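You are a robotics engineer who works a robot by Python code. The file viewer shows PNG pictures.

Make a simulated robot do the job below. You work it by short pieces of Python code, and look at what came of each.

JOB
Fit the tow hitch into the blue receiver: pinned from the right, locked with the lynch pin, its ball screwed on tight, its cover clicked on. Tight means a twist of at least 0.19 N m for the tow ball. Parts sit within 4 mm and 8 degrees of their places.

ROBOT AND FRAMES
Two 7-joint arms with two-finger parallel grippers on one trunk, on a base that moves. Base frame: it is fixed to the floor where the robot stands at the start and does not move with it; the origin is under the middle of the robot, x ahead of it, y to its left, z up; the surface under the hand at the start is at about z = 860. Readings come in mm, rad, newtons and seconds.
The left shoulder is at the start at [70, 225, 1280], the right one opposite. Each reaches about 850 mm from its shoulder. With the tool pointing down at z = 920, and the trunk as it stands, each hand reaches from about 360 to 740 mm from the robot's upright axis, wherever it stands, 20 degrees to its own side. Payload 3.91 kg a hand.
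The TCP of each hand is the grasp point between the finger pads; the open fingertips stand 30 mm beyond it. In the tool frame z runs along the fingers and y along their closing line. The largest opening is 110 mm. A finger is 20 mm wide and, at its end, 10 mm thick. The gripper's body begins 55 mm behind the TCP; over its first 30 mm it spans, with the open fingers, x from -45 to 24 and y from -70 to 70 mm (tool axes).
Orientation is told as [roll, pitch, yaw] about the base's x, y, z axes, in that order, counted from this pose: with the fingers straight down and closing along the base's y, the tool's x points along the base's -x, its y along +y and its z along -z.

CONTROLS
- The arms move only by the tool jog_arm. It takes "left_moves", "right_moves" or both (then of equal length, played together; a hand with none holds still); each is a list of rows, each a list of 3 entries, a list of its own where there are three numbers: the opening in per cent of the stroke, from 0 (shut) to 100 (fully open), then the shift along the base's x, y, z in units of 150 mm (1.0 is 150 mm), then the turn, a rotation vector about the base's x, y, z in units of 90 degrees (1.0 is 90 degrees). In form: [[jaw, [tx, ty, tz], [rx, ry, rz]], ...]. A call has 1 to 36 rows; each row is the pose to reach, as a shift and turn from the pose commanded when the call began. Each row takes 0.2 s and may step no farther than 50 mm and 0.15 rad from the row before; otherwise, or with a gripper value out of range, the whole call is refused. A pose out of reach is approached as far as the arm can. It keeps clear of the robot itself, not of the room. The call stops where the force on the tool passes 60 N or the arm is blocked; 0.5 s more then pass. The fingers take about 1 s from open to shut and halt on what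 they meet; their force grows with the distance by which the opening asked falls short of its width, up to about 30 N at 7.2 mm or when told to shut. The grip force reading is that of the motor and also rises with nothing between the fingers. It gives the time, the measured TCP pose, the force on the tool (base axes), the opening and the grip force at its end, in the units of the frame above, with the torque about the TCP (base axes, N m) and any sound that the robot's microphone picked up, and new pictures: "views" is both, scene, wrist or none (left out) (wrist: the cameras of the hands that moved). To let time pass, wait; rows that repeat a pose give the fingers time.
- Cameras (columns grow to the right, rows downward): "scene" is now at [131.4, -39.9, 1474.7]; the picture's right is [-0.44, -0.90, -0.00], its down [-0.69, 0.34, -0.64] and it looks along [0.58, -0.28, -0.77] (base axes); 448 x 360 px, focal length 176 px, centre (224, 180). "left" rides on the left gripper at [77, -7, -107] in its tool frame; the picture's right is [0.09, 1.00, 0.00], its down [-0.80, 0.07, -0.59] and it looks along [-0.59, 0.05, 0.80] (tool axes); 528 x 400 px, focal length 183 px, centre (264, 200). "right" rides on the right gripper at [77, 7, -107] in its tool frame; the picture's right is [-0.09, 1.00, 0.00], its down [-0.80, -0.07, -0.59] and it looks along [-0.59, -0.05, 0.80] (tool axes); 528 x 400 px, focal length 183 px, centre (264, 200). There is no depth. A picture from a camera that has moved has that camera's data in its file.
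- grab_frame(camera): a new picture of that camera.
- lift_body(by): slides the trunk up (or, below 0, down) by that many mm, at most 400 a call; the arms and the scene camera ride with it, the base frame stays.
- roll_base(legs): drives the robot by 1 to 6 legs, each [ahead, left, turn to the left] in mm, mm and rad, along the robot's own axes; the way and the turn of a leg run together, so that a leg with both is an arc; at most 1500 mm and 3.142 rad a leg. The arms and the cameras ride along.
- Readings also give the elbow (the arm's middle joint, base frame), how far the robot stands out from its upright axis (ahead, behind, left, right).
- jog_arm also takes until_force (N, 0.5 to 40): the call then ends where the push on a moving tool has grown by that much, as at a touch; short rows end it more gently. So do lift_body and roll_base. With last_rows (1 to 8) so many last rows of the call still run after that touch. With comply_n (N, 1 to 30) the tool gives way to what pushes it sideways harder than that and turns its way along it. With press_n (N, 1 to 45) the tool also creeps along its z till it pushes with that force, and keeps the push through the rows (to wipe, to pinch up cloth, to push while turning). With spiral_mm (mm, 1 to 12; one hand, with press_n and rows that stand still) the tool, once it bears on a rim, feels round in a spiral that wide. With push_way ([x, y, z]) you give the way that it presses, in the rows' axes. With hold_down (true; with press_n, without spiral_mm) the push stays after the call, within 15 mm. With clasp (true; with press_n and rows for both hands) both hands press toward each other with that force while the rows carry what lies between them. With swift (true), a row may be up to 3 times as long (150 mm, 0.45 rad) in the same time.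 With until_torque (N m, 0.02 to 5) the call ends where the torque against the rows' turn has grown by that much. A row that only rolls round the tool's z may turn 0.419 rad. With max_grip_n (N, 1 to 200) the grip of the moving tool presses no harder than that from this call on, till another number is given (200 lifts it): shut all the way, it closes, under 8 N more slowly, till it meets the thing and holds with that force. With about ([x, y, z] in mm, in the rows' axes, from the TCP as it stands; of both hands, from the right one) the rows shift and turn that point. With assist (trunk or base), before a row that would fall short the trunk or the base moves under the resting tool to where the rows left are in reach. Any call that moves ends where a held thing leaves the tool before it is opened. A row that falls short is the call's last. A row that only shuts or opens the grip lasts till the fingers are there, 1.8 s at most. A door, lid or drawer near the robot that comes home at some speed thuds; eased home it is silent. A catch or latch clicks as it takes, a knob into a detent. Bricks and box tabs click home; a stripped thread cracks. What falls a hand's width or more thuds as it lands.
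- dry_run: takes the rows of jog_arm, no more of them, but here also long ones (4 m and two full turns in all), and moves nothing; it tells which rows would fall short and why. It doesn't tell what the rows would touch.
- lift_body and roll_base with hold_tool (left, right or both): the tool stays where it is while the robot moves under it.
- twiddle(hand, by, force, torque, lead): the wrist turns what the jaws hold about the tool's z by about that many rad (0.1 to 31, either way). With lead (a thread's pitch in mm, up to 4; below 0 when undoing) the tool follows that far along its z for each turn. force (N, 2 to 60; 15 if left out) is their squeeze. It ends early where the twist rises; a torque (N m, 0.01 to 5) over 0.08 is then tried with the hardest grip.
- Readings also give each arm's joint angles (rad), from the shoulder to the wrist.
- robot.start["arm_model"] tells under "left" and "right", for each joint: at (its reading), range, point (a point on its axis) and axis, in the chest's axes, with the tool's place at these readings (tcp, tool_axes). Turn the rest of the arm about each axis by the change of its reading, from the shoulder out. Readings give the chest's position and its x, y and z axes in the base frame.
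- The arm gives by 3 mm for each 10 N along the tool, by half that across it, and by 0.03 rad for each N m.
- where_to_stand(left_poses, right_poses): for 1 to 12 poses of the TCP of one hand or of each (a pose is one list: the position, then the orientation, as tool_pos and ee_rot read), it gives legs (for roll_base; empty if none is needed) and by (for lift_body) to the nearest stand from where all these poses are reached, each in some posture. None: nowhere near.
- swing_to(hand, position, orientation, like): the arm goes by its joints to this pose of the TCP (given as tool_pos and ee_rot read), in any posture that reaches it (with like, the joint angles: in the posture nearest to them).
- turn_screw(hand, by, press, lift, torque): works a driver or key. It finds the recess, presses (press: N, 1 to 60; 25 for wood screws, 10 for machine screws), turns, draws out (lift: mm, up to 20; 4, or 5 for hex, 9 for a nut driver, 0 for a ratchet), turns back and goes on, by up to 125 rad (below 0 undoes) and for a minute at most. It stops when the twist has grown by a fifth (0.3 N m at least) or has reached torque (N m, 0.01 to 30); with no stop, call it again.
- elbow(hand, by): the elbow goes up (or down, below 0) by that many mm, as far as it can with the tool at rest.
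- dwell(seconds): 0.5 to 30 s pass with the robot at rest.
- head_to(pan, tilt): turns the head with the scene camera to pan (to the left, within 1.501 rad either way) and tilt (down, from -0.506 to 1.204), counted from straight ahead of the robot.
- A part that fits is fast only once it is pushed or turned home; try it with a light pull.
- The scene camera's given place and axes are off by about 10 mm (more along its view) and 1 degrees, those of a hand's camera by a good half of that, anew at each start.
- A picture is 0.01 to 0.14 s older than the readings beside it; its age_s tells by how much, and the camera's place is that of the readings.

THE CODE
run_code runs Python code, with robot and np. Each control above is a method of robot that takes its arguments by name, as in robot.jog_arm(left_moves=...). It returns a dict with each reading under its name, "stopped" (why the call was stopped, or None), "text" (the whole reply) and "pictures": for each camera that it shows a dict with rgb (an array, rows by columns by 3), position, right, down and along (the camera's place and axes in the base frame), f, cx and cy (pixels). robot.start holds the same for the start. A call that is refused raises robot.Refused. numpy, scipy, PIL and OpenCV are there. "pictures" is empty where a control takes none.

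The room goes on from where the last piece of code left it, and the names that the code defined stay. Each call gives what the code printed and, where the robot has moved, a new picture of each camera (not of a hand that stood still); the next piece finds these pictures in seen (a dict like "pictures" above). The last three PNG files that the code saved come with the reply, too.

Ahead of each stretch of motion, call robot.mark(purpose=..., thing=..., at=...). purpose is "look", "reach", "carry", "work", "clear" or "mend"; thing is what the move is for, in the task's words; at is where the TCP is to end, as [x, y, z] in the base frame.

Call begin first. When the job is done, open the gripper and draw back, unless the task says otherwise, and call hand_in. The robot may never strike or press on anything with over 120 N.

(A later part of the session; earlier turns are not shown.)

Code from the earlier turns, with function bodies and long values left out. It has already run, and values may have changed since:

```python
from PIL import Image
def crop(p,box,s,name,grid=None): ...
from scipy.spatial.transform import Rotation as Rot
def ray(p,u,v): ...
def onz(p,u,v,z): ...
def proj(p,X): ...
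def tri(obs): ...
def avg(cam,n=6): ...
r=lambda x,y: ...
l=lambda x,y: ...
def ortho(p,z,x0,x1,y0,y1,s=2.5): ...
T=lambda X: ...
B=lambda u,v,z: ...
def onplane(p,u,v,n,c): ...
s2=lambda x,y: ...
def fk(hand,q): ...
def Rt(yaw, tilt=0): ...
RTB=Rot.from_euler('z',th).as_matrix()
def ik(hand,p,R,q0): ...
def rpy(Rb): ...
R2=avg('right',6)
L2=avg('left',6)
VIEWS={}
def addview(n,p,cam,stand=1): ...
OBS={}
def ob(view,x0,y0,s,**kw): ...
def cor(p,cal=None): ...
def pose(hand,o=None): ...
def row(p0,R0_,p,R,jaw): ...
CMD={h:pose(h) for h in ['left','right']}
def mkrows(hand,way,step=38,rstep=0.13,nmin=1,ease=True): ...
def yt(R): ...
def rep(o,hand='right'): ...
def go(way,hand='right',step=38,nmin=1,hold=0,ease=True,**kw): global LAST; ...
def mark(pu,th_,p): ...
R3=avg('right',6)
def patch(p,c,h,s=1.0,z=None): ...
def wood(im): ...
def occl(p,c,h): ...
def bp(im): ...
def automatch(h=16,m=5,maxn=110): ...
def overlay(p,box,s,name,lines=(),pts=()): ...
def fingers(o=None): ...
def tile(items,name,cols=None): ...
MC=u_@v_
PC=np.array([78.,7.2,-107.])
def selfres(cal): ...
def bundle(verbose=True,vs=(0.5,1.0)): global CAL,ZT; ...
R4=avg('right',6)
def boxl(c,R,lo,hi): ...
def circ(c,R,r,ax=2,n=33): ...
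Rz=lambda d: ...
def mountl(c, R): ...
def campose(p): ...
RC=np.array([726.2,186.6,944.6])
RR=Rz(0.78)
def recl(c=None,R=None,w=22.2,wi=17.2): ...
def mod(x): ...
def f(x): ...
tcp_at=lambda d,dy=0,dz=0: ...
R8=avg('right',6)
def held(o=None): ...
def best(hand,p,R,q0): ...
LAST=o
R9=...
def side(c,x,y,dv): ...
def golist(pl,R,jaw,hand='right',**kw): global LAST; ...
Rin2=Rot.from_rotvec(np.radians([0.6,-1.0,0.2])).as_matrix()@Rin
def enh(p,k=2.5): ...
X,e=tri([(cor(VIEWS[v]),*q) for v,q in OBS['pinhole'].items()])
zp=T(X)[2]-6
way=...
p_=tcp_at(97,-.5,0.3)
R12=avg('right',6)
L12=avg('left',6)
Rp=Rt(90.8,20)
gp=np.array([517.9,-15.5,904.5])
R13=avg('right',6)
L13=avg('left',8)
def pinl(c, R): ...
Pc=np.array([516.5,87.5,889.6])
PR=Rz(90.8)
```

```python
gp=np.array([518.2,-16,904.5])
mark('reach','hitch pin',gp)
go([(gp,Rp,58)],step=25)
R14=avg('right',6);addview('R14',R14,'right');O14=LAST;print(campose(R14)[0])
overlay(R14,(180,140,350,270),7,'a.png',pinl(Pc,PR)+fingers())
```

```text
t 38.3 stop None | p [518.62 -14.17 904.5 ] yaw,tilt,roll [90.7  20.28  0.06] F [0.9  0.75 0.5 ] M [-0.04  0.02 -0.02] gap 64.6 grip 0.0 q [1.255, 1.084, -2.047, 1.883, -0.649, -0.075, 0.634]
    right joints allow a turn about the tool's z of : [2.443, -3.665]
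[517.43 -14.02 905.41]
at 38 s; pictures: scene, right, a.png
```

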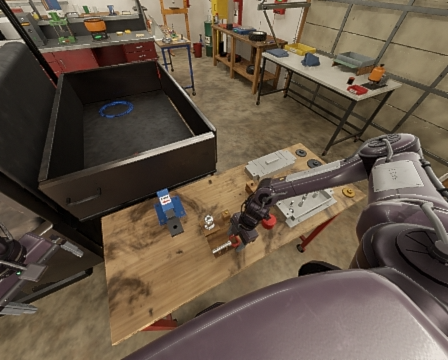

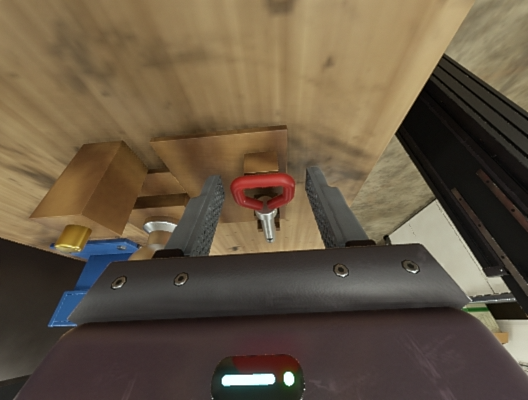

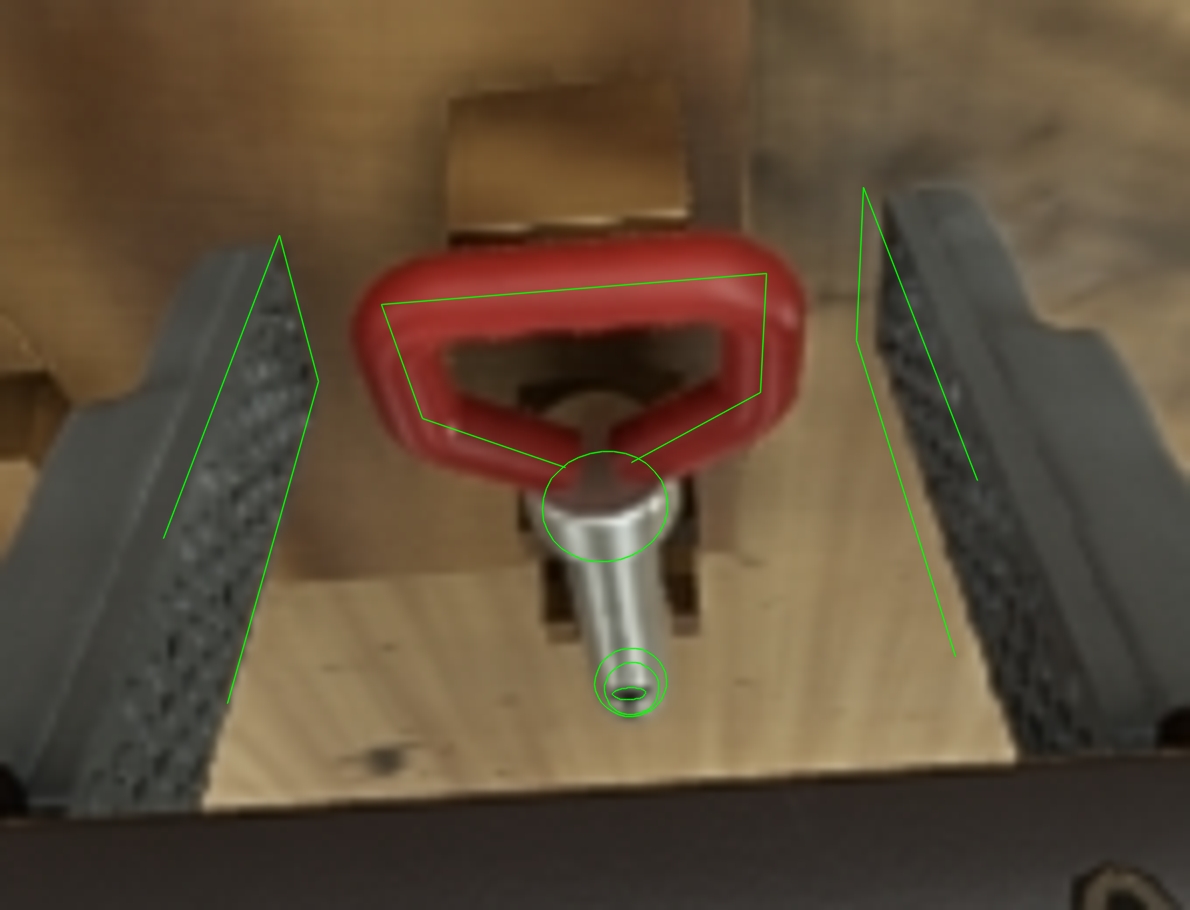

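```python
gp2=gp+[0.3,-0.5,0]
o=go([(gp2,Rp,0)],hold=2)
R15=avg('right',6);addview('R15',R15,'right');O15=LAST;print(campose(R15)[0])
if 40<o['right_finger_gap']<52 and o['right_grasp_force']>15:
    pg=np.mean([pose('right',O15)[0],campose(R15)[0],pose('right',O14)[0]+[.3,-.5,0],campose(R14)[0]+[.3,-.5,0]],0);print(pg)
    HR=RC+RR@[50,-21.8,0];off=Pc-pg;off[0]=-1.4;print(HR,off)
    g=HR-off+PR@[-45,0,0]
    mark('carry','hitch pin',g)
    go([((519,-16,950),Rp,0),((570,-12,1005),Rp,0),((700,0,1003),Rp,0),(g,Rp,0)])
    R16=avg('right',8);addview('R16',R16,'right');O16=LAST;print(g,campose(R16)[0])
    overlay(R16,(205,160,335,260),9,'a.png',recl());tile([(R15,(220,160,310,255),7),(R16,(220,160,310,255),7)],'b.png')
```

```text
t 39.6 stop None | p [518.49 -16.14 905.  ] yaw,tilt,roll [90.82 20.11 -0.17] F [-0.58  0.43  0.7 ] M [ 0.01 -0.02  0.02] gap 45.2 grip 29.7 q [1.253, 1.086, -2.047, 1.883, -0.649, -0.08, 0.632]
    left_mean force : [-0.28, 0.18, 0.06]
    right_mean force : [0.1, -0.2, -0.27]
    right joints allow a turn about the tool's z of : [2.443, -3.665]
[517.37 -15.34 906.1 ]
[518.13 -15.17 905.25]
[776.49 165.48 944.6 ] [ -1.4  102.67 -15.65]
t 42.1 stop None | p [778.98  20.46 960.3 ] yaw,tilt,roll [90.82 20.05 -0.06] F [ 0.03  1.08 -1.4 ] M [-0.04 -0.01  0.02] gap 45.2 grip 29.8 q [1.4, 0.408, -1.965, 0.86, -0.92, 0.469, 0.56]
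    right joints allow a turn about the tool's z of : [2.967, -4.014]
[778.52  17.82 960.25] [779.88  21.09 960.94]
at 42 s; pictures: scene, right, a.png, b.png
```

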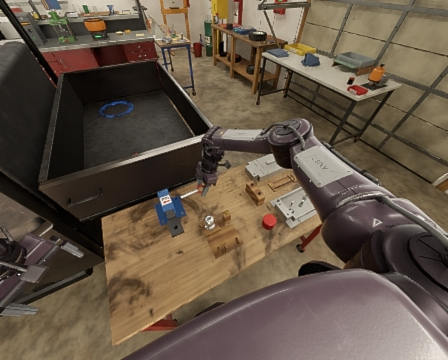

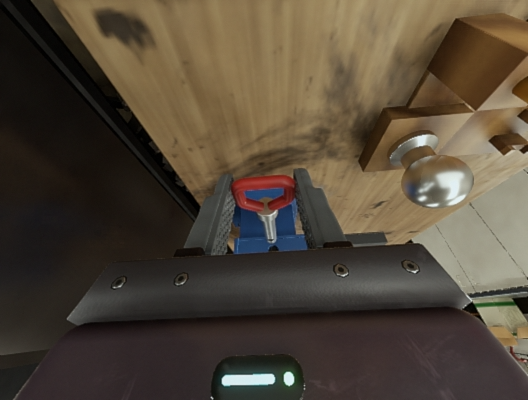

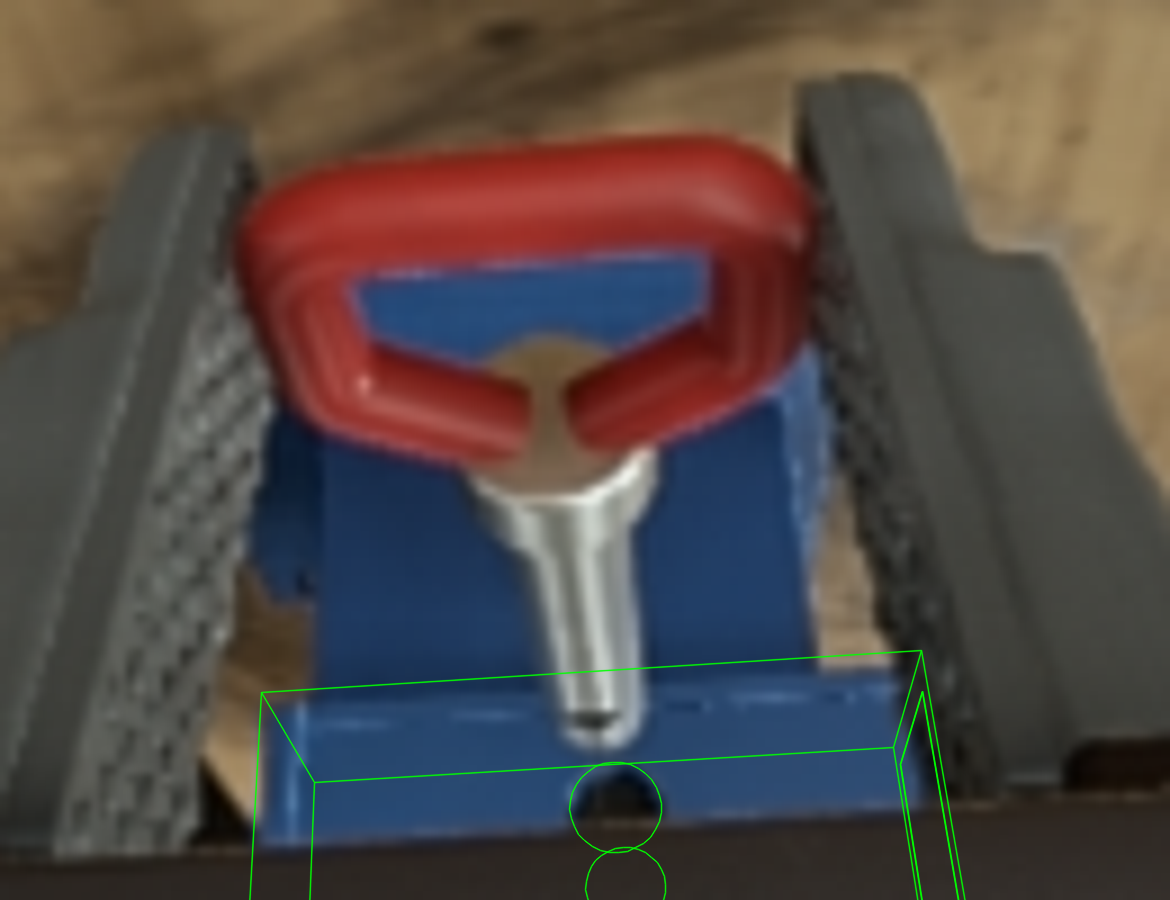

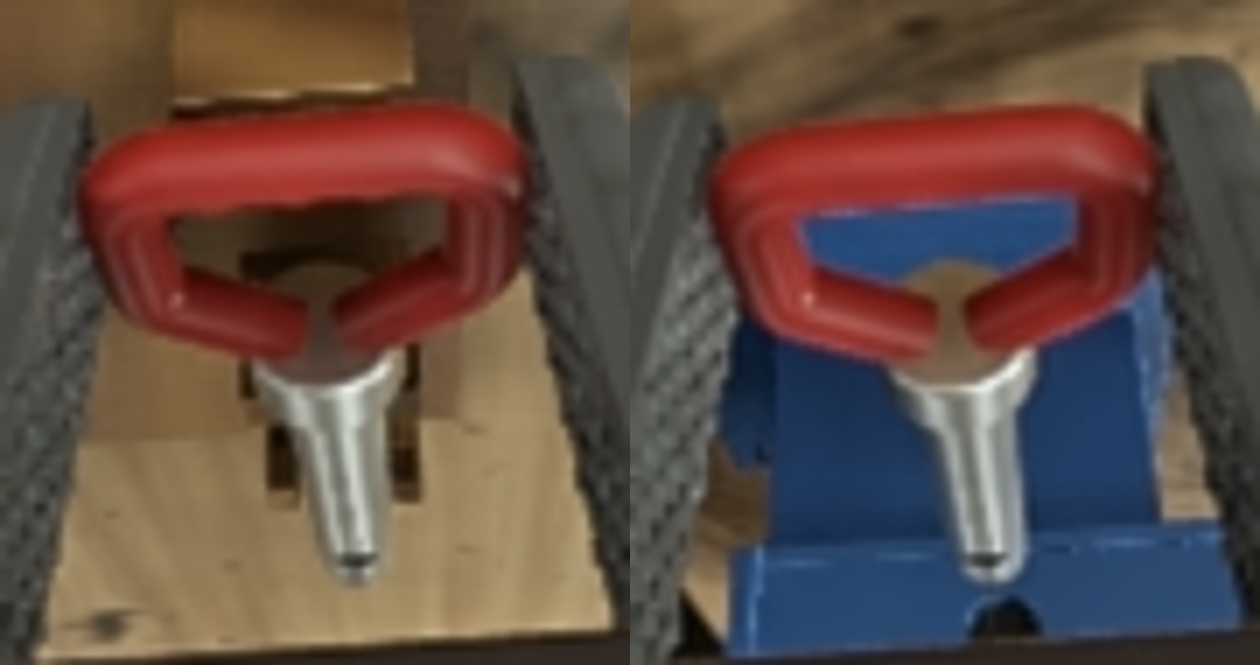

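```python
c=cor(R16);gap=(HR-(campose(R16)[0]+off))@RR[:,1];print(gap)
h_=side(c,205+616/9,160+809/9,-21.8);t_=side(c,205+603/9,160+707/9,-21.8-gap-3);print(h_,t_,h_-t_)
d=(h_-t_)*[1,0,1]
g0=CMD['right'][0]+RR@(np.clip(d,-1.5,1.5))+PR@[gap+0.3,0,0]
pin_at=lambda s,du=0,dz=0:g0+PR@[s,0,0]+[du,0,dz]
mark('carry','hitch pin',pin_at(-3))
go([(pin_at(-3),Rp,0)],step=14)
R17=avg('right',10);addview('R17',R17,'right');O17=LAST;print(pin_at(-3),campose(R17)[0])
tile([(enh(R16,1.4),(252,222,292,257),16),(enh(R17,1.4),(252,222,292,257),16)],'a.png')
```

```text
41.74943832257824
[ 49.88 -21.8    0.3 ] [ 49.85 -66.55   1.17] [ 0.03 44.75 -0.88]
t 43.3 stop None | p [777.82  59.62 960.1 ] yaw,tilt,roll [90.82 20.05 -0.06] F [ 0.01 -0.32 -1.4 ] M [-0.07 -0.02  0.03] gap 45.2 grip 29.7 q [1.388, 0.349, -1.937, 0.864, -0.925, 0.426, 0.611]
    right joints allow a turn about the tool's z of : [2.967, -4.014]
[778.01  56.86 959.38] [778.18  58.7  961.14]
at 43 s; pictures: scene, right, a.png
```

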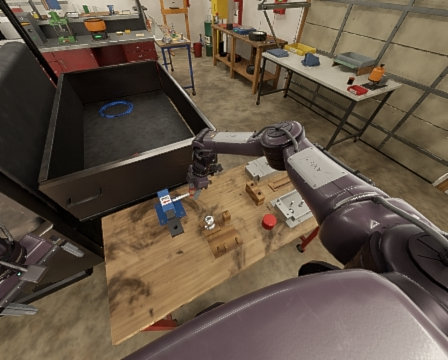

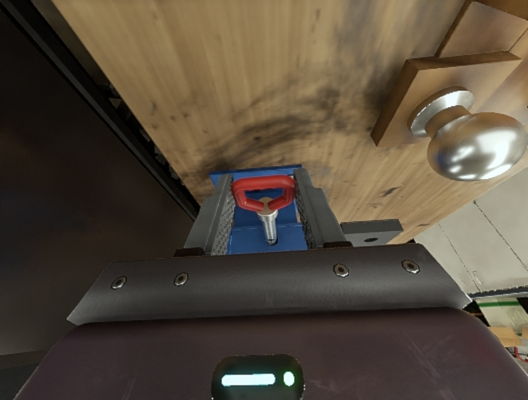

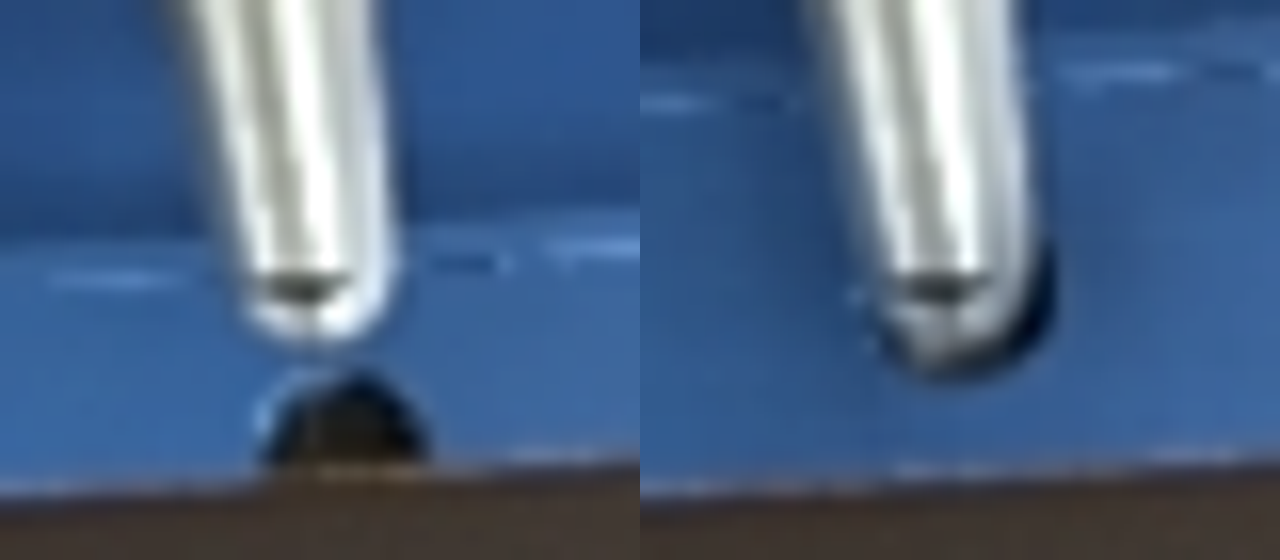

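```python
mark('work','hitch pin',pin_at(64))
o=golist([pin_at(s,-.1,0) for s in[-1.5,0,1.5,3,4.5,6,7.5,9,12,16,21,26,31,35,38,40,42,45,50,55,59,61.5,63,64,65,66,67]],Rp,0,until_force=10)
print((pose('right')[0]+off-HR)@PR)
R18=avg('right',6);addview('R18',R18,'right');L18=avg('left',8);addview('L18',L18,'left');O18=LAST
tile([(R18,(220,160,310,255),7),(L18,(0,50,80,130),8)],'a.png')
```

```text
t 49.8 stop None | p [775.99 126.32 960.1 ] yaw,tilt,roll [90.7  20.05 -0.06] F [-0.03 -0.22 -1.  ] M [-0.06  0.03  0.  ] gap 45.2 grip 30.5 q [1.368, 0.222, -1.897, 0.827, -0.935, 0.368, 0.688]
    right joints allow a turn about the tool's z of : [4.014, -4.189]
[63.53  1.01 -0.15]
at 50 s; pictures: scene, right, a.png
```

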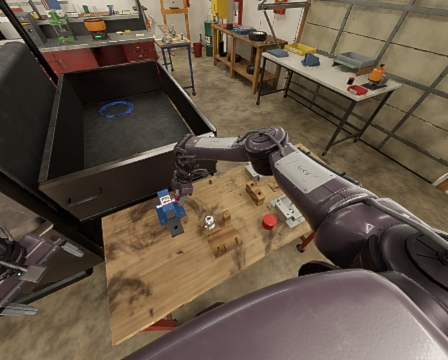

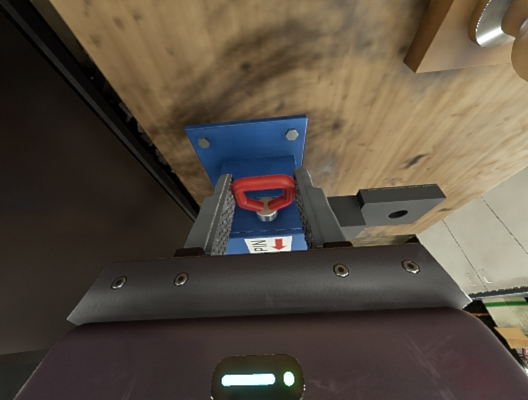

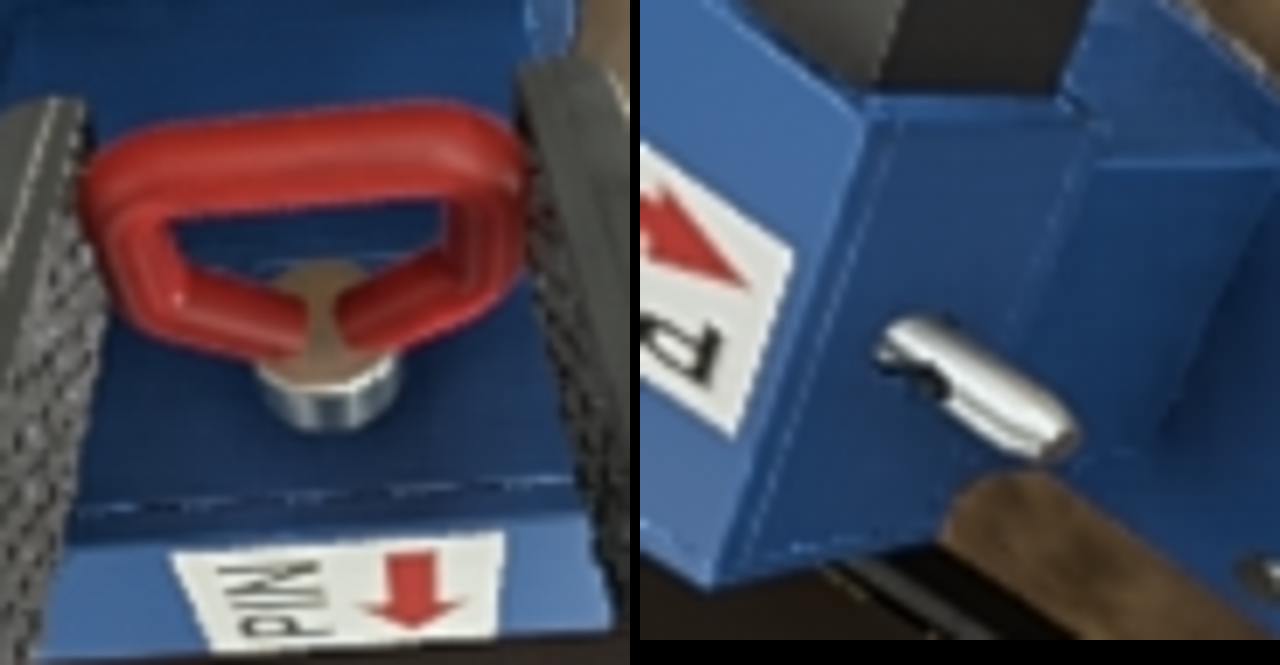

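```python
o=golist([pin_at(s,-.1,0) for s in np.arange(67.7,73,0.7)],Rp,0,until_force=5)
print((pose('right')[0]+off-HR)@PR)
R18=avg('right',6);addview('R18',R18,'right');L18=avg('left',8);addview('L18',L18,'left');O18=LAST
tile([(R18,(220,160,310,255),7),(L18,(0,50,80,130),8)],'a.png')
tile([(R3,(150,80,200,130),9),(R4,(0,165,70,235),6.4),(R8,(5,160,55,210),9),(R9,(22,178,72,228),9),(R13,(95,158,145,208),9),(R14,(45,210,95,260),9)],'b.png',3)
```

```text
t 51.5 stop None | p [776.32 130.7  959.8 ] yaw,tilt,roll [90.7  19.88 -0.11] F [ 0.51 -3.43 -2.  ] M [-0.09  0.01 -0.05] gap 45.2 grip 30.1 q [1.367, 0.209, -1.897, 0.819, -0.939, 0.367, 0.693]
    right joints allow a turn about the tool's z of : [4.014, -4.189]
[67.9   0.63 -0.45]
at 52 s; pictures: scene, a.png, b.png
```

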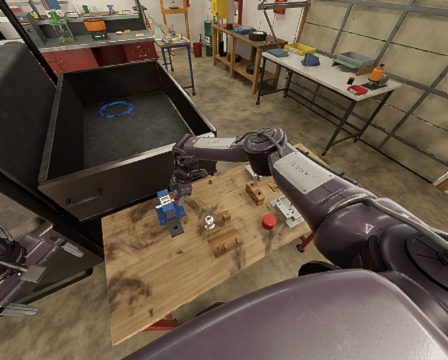

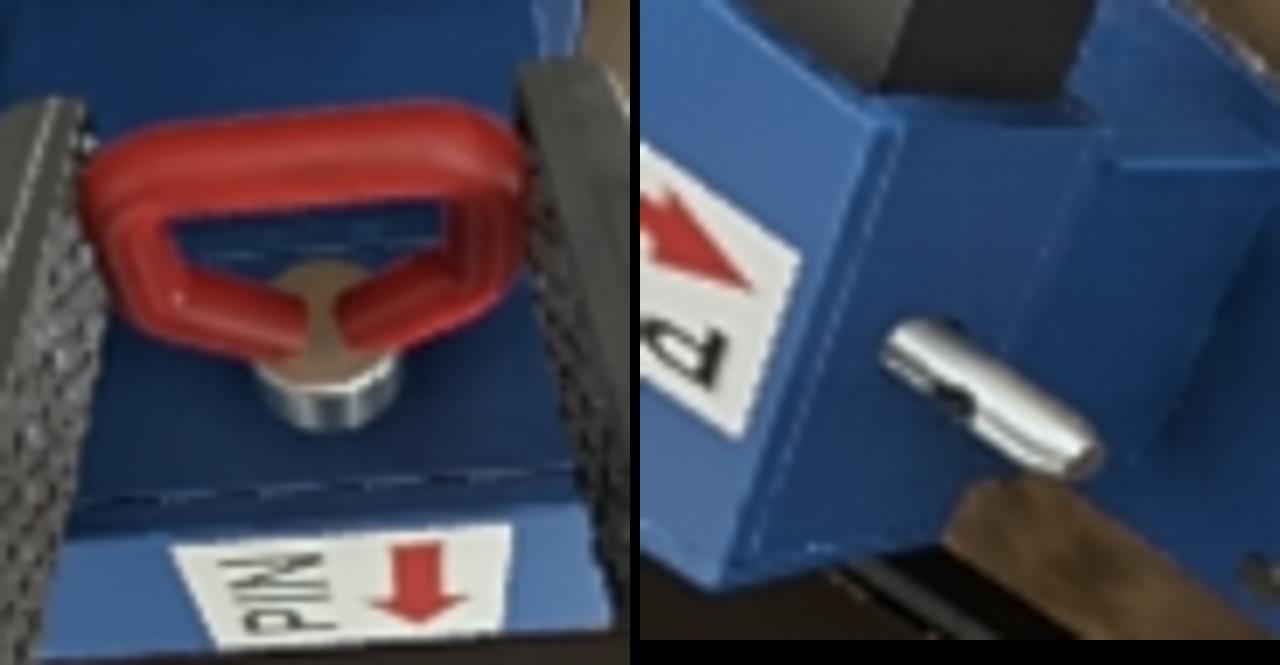

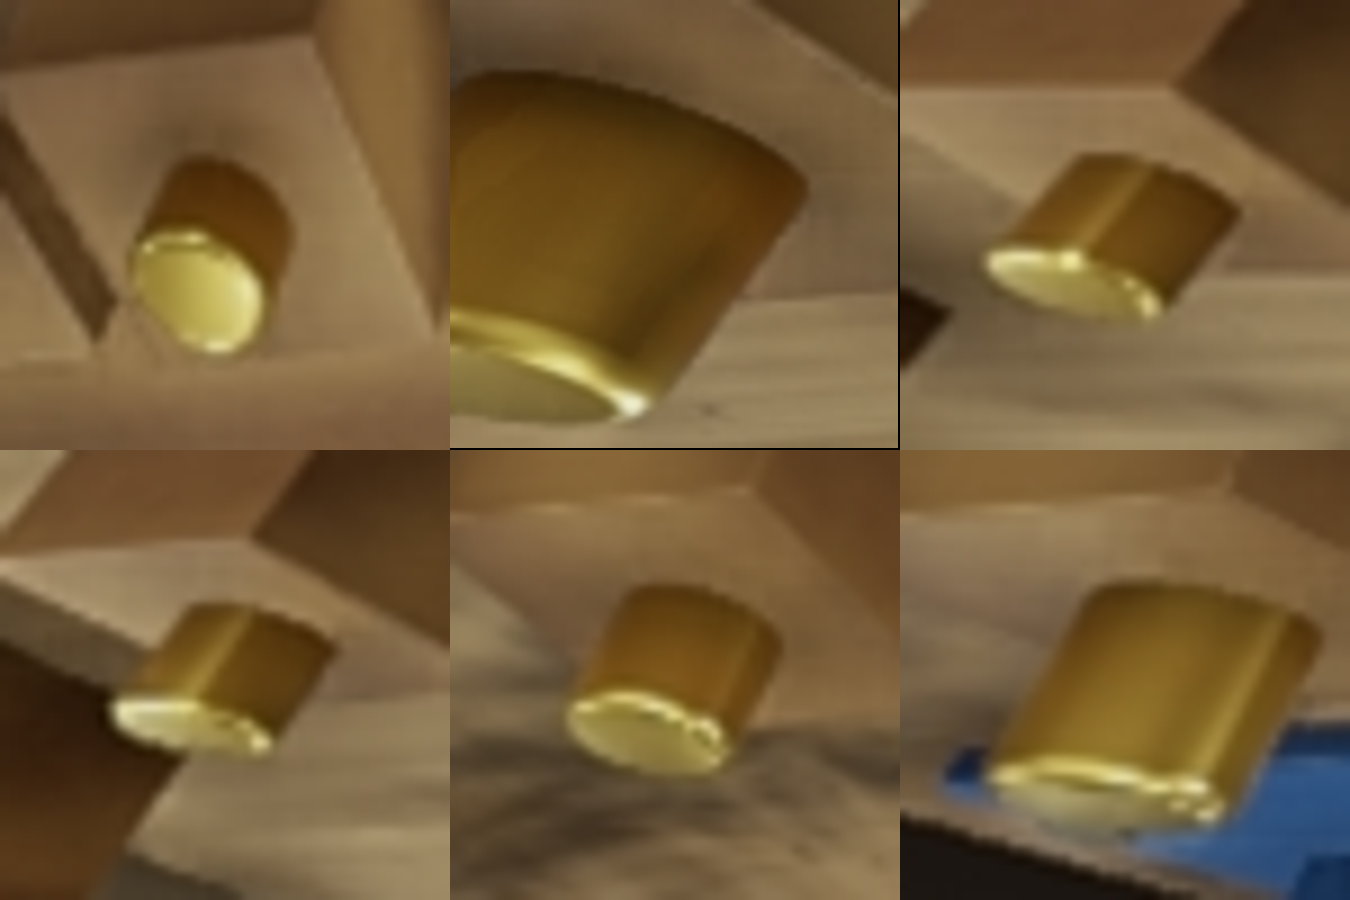

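```python
ob('R3',150,80,9,lynch=(198,297));ob('R8',5-100,160,9,lynch=(1073,288));ob('R9',22,178-50,9,lynch=(190,731));ob('R13',95-50,158-50,9,lynch=(648,737));ob('R14',45-100,210-50,9,lynch=(1104,803))
ob('R2',270,45,9,lynch=(541,973))
vs=['R3','R8','R9','R13','R14'];X,e=tri([(cor(VIEWS[v]),*OBS['lynch'][v]) for v in vs]);LY=T(X);print(LY,np.array(e).T)
I3=np.eye(3)
ll=[circ(LY,I3,5.2),circ(LY-[0,0,1],I3,6),circ(LY-[0,0,12],I3,6)]
ims=[]
for p,b in [(R3,(150,80,200,130)),(R8,(5,160,55,210)),(R9,(22,178,72,228)),(R13,(95,158,145,208)),(R14,(45,210,95,260))]:
    overlay(p,b,9,'/tmp/t.png',ll);ims.append((np.array(Image.open('/tmp/t.png')),(0,0,450,450),1))
tile(ims,'a.png',3)
c=cor(L18)
a=side(c,(868-640)/8,50+124/8,21.8);print('corner',a)
zc=RC[2]+a[2]-21.8
print('cross hole',(T(onz(c,(957-640)/8,50+403/8,zc+6))-RC)@RR,'tip',(T(onz(c,(1085-640)/8,50+459/8,zc))-RC)@RR)
print('by hand',(pose('right')[0]+off+PR@[-13.4,0,6]-RC)@RR,(campose(R18)[0]+off+PR@[-13.4,0,6]-RC)@RR)
Rl=Rt(90.8,0)
way=[((776,115,1010),Rp,60),((627,-21,990),Rl,30),((627,-21,950),Rl,30),((640,-10,1040),Rl,30),((775,200,1050),Rl,30),((775,222,1030),Rl,30),((775,222,980),Rl,30)]
print(robot.dry_run(right_moves=[row(*CMD['right'],*w) for w in way])['text'])
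st=T(np.array(LAST['chest position']))
for z in(1030,982): print(best('right',np.array([775,222,z])-st,Rl,np.array([1.5,0,-2.2,.6,-.9,.7,1.1])))
```

```text
[627.75 -26.37 932.52] [[ 0.25 -0.52  0.97 -0.37 -1.06]
 [ 0.5   0.36 -1.04  0.67 -0.04]]
corner [-1.71 21.8  23.84]
cross hole [47.36 32.72  8.04] tip [45.78 47.41  2.04]
by hand [49.35 32.7   5.55] [49.63 33.2   6.87]
right hand would fall short: row 7 (row 7: the arm would meet the robot's body; short by 10.0 mm and 0.0 rad; another posture of the arm reaches the last pose; with assist the robot looks for a place from which the rows are in reach)
(array([ 1.62, -0.3 , -2.45,  0.66, -0.95,  0.7 ,  1.15]), np.float64(0.105), np.float64(0.0))
(array([ 1.44, -0.37, -2.53,  0.43, -0.94,  0.72,  1.09]), np.float64(0.035), np.float64(0.0))
at 52 s; pictures: scene, t.png, a.png
```

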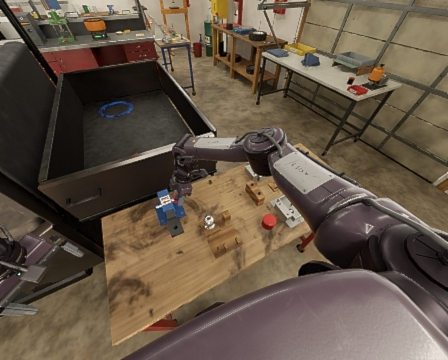

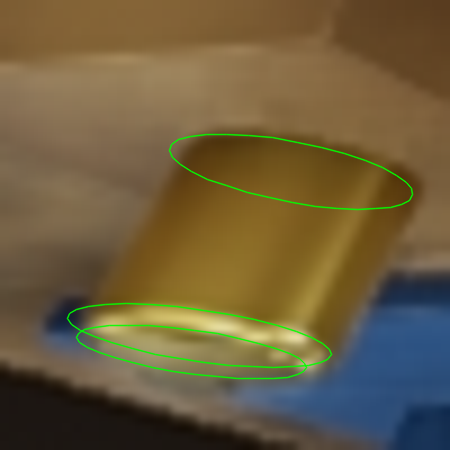

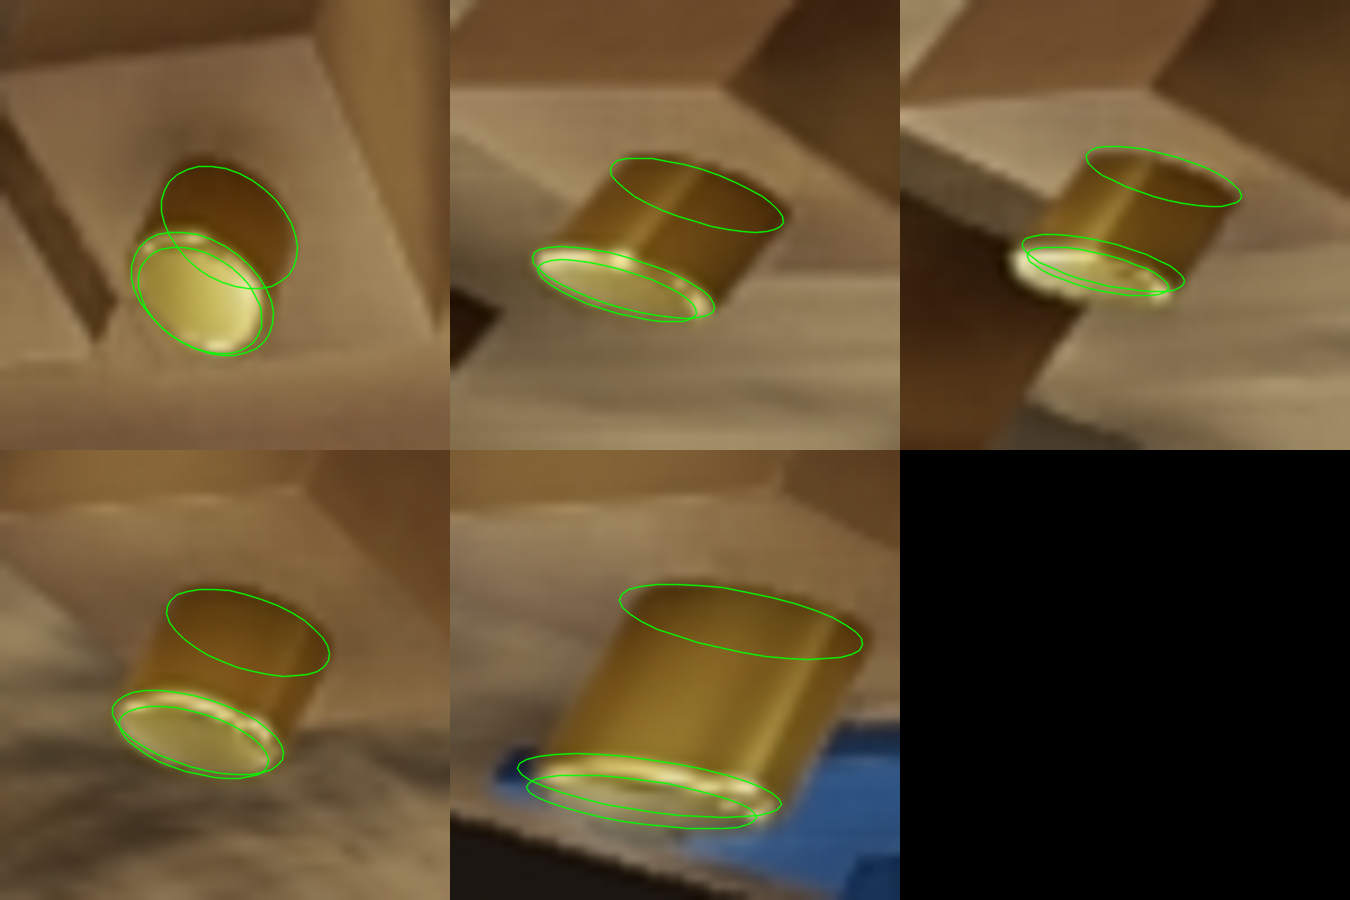

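```python
for t in(5,8,10,12):
    Rl=Rt(90.8,t)
    way=[((776,115,1010),Rp,60),((627,-25,990),Rl,30),((627,-25,950),Rl,30),((640,-10,1040),Rl,30),((775,200,1050),Rl,30),((775,219,1030),Rl,30),((775,219,978),Rl,30),((775,219,965),Rl,30),((775,219,950),Rl,30),((775,219,935),Rl,30)]
    print(t,robot.dry_run(right_moves=[row(*CMD['right'],*w) for w in way])['text'])
    print(best('right',np.array([775,219,982])-st,Rl,np.array([1.5,0,-2.2,.6,-.9,.7,1.1])))
```

```text
5 right hand would fall short: row 10 (row 10: the arm would meet the robot's body; short by 5.0 mm and 0.0 rad; another posture of the arm reaches the last pose; with assist the robot looks for a place from which the rows are in reach)
(array([ 1.5 , -0.24, -2.41,  0.61, -0.87,  0.63,  1.12]), np.float64(0.157), np.float64(0.0))
8 every row is in reach
(array([ 1.49, -0.19, -2.31,  0.64, -0.88,  0.58,  1.06]), np.float64(0.214), np.float64(0.0))
10 every row is in reach
(array([ 1.48, -0.15, -2.24,  0.65, -0.9 ,  0.54,  1.02]), np.float64(0.25), np.float64(0.0))
12 every row is in reach
(array([ 1.46, -0.12, -2.17,  0.67, -0.91,  0.51,  0.97]), np.float64(0.285), np.float64(0.0))
at 52 s; pictures: scene
```

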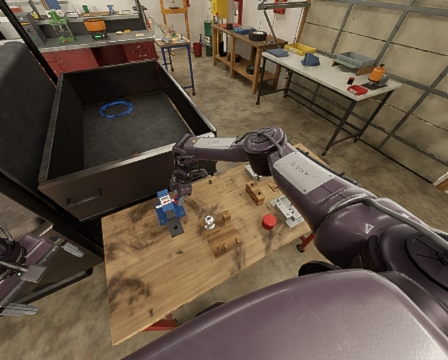

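```python
p_=pin_at(71.5,-.1,-0.5)
mark('clear','hitch pin',p_)
golist([p_]*2,Rp,56)
Rl=Rt(90.8,6);gl=np.array([627.7,-25.9,952.4])
mark('reach','lynch pin',gl+[0,0,22])
go([((774,120,1000),Rp,56),((700,45,1030),Rt(90.8,12),30),((632,-22,1000),Rl,24),(gl+[0,0,22],Rl,24)],step=32)
R19=avg('right',8);addview('R19',R19,'right');L19=avg('left',8);addview('L19',L19,'left');O19=LAST;print(campose(R19)[0])
overlay(R19,(210,120,320,220),9,'a.png',ll+fingers());tile([(L18,(0,50,80,130),8),(L19,(0,50,80,130),8)],'b.png')
```

```text
t 52.5 stop None | p [776.61 133.68 959.2 ] yaw,tilt,roll [90.7  20.28 -0.34] F [-0.67  0.08  0.2 ] M [-0.02  0.    0.01] gap 61.5 grip 0.0 q [1.361, 0.209, -1.895, 0.815, -0.932, 0.368, 0.691]
    right joints allow a turn about the tool's z of : [4.014, -4.189]
t 55.3 stop None | p [628.7  -26.26 975.9 ] yaw,tilt,roll [90.65  6.3   0.06] F [-0.93 -0.66  0.  ] M [ 0.03 -0.01  0.04] gap 27.6 grip 0.0 q [1.506, 0.846, -1.984, 1.702, -1.035, -0.026, 0.815]
    right joints allow a turn about the tool's z of : [2.269, -4.014]
[627.5  -25.55 976.15]
at 55 s; pictures: scene, right, a.png, b.png
```

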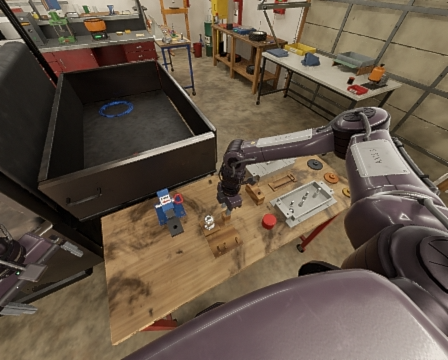

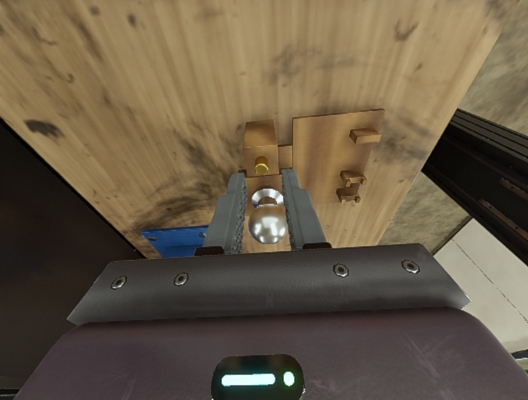

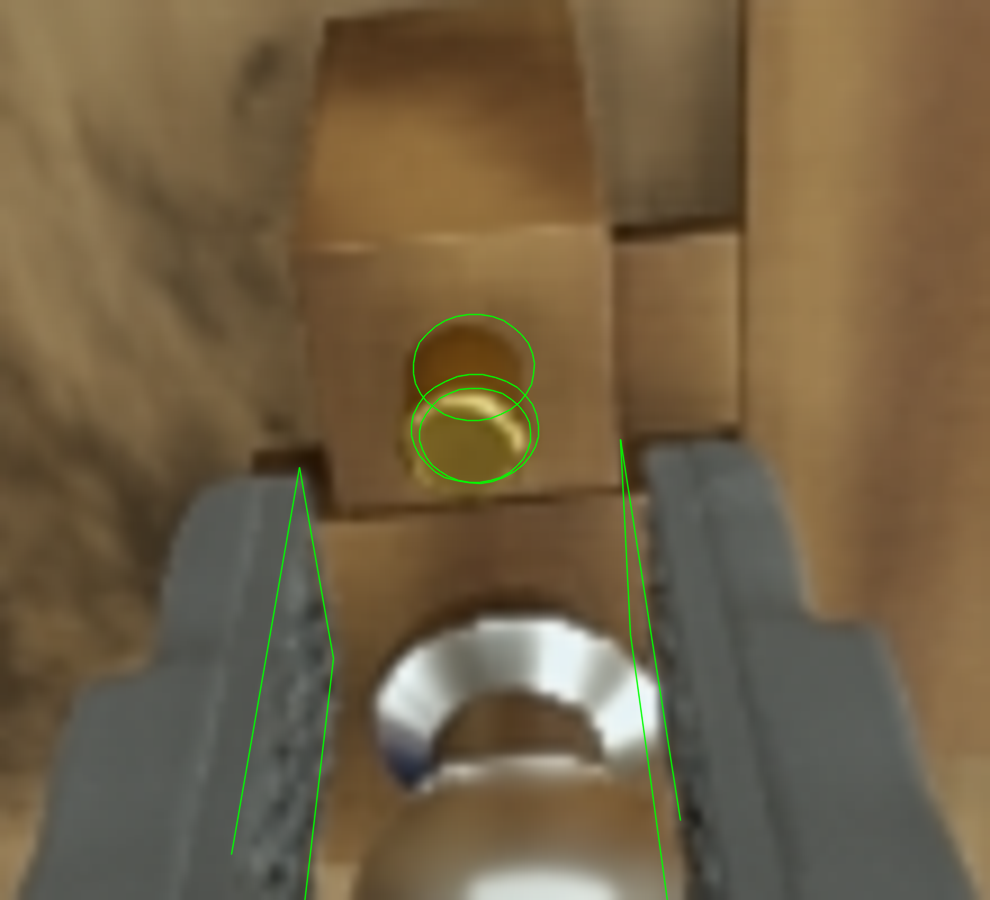

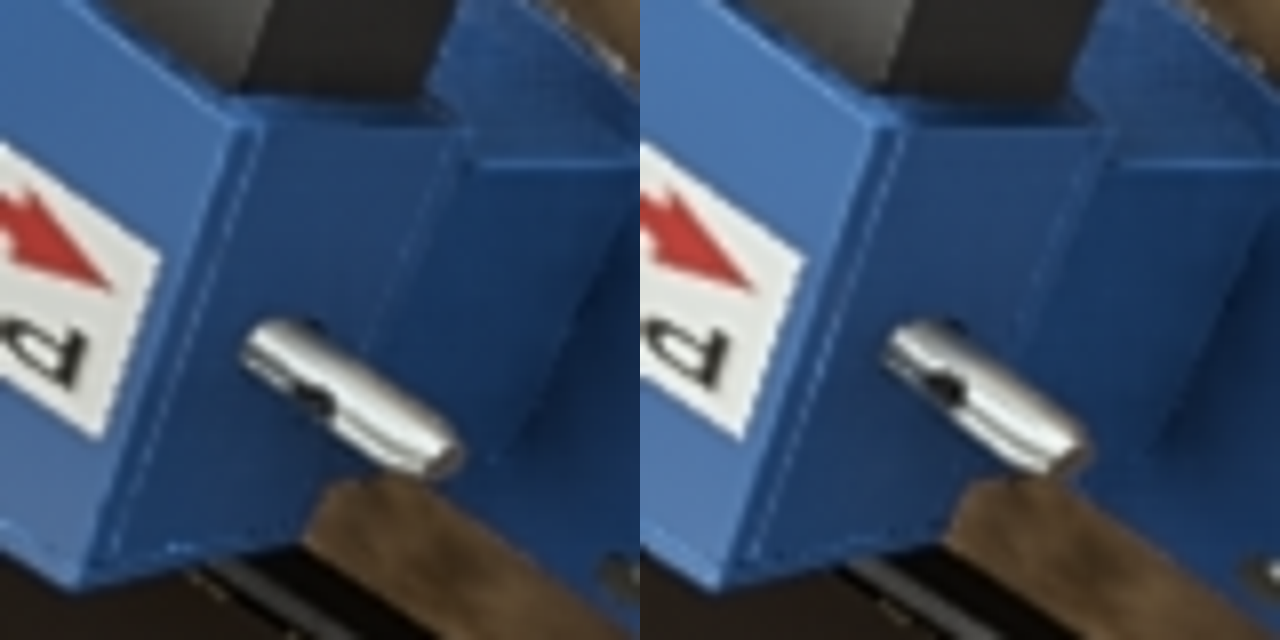

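```python
S19=avg('scene',12);addview('S19',S19,'scene');L19=avg('left',12);addview('L19',L19,'left')
Pc2=RC+RR@[49.6,45.5,0]
overlay(S19,(150,180,200,220),14,'/tmp/t.png',pinl(Pc2,PR)+recl());t_=np.array(Image.open('/tmp/t.png'))
tile([(S19,(150,180,200,220),14),(t_,(0,0,700,560),1)],'a.png')
tile([(L18,(25,82,62,115),18),(L19,(25,82,62,115),18)],'b.png')
crop(L19,(0,0,130,140),6,'c.png')
```

```text
at 55 s; pictures: a.png, b.png, c.png
```

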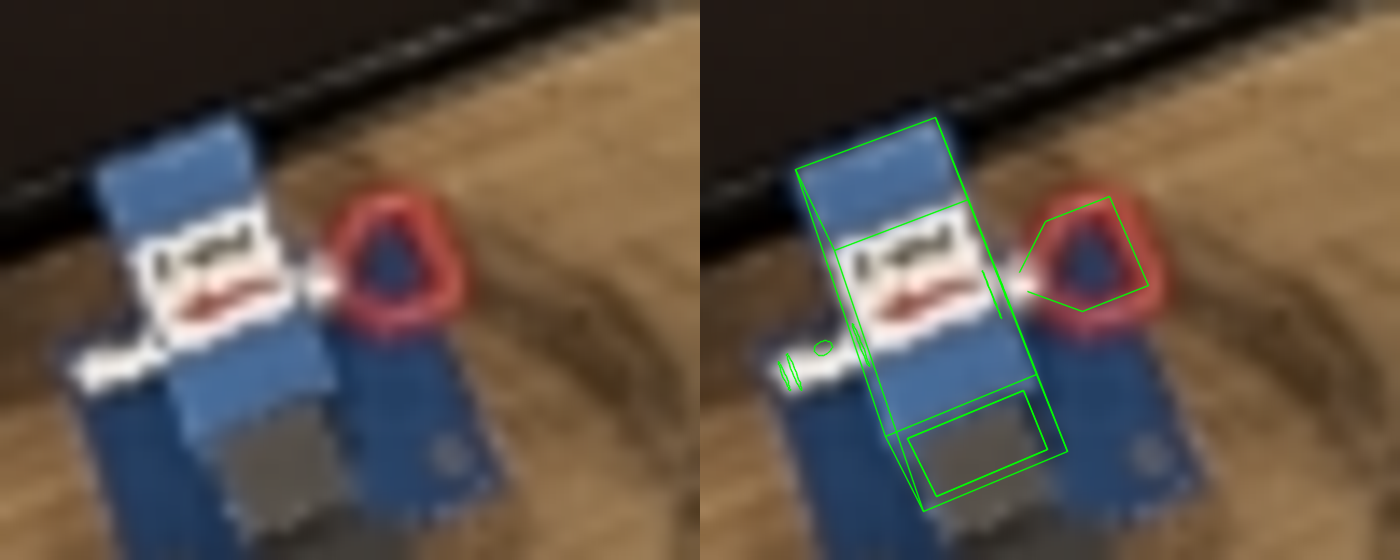

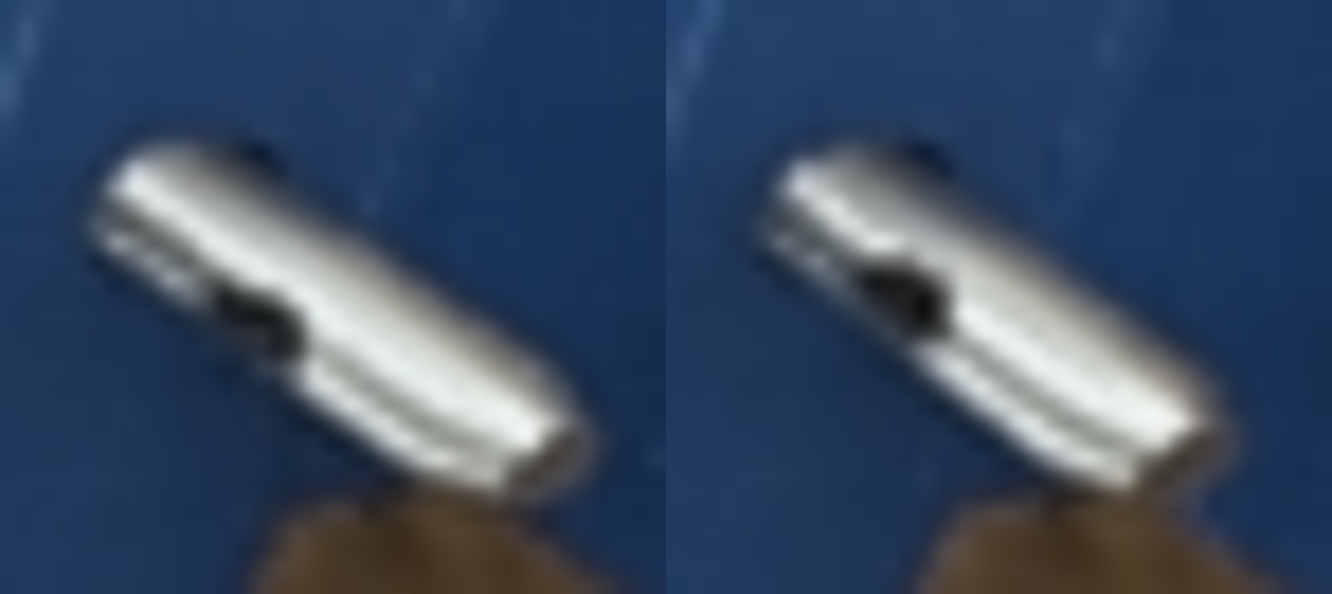

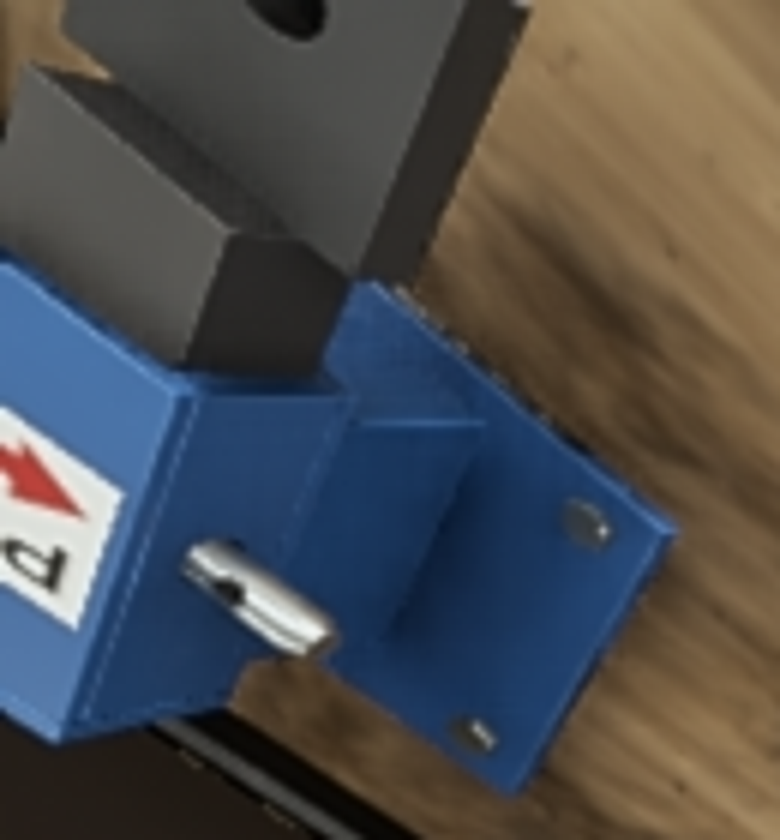

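```python
def fused(p,o=None):
    a,Ra=pose('right',o);b,Rb=campose(p);return (a+b)/2,Rot.from_matrix([Ra,Rb]).mean().as_matrix()
def fuse(p,o=None):
    a,R=fused(p,o);q=dict(p);M=RTB@R@MC;q.update(position=RTB@(a+R@PC),right=M[:,0],down=M[:,1],along=M[:,2],tcp=a,R=R);return q
def look(n,k=8,cam='right'):
    p=avg(cam,k);addview(n,p,cam)
    if cam=='right': p=fuse(p);VIEWS[n]=p;print(n,'tcp',p['tcp'],'minus cmd',p['tcp']-CMD['right'][0])
    return p
R19f=fuse(R19);h=T(onz(cor(R19f),210+467/9,120+447/9,932.7));print(h,R19f['tcp']-CMD['right'][0])
gl=np.array([h[0]-0.2,-25.6,951.8])
go([(gl,Rl,21)],step=8)
R20=look('R20');O20=LAST
overlay(R20,(225,150,305,230),12,'a.png',ll+fingers())
```

```text
[629.19 -25.71 932.7 ] [ 0.4  -0.    1.62]
t 56.2 stop None | p [627.13 -24.59 953.2 ] yaw,tilt,roll [90.65  6.3   0.17] F [-0.27  0.75  0.5 ] M [ 0.02 -0.02  0.02] gap 24.6 grip 0.1 q [1.457, 0.819, -1.993, 1.653, -0.993, -0.04, 0.794]
    right joints allow a turn about the tool's z of : [2.269, -4.014]
R20 tcp [627.58 -24.59 952.8 ] minus cmd [-1.41  1.01  1.  ]
at 56 s; pictures: scene, right, a.png
```

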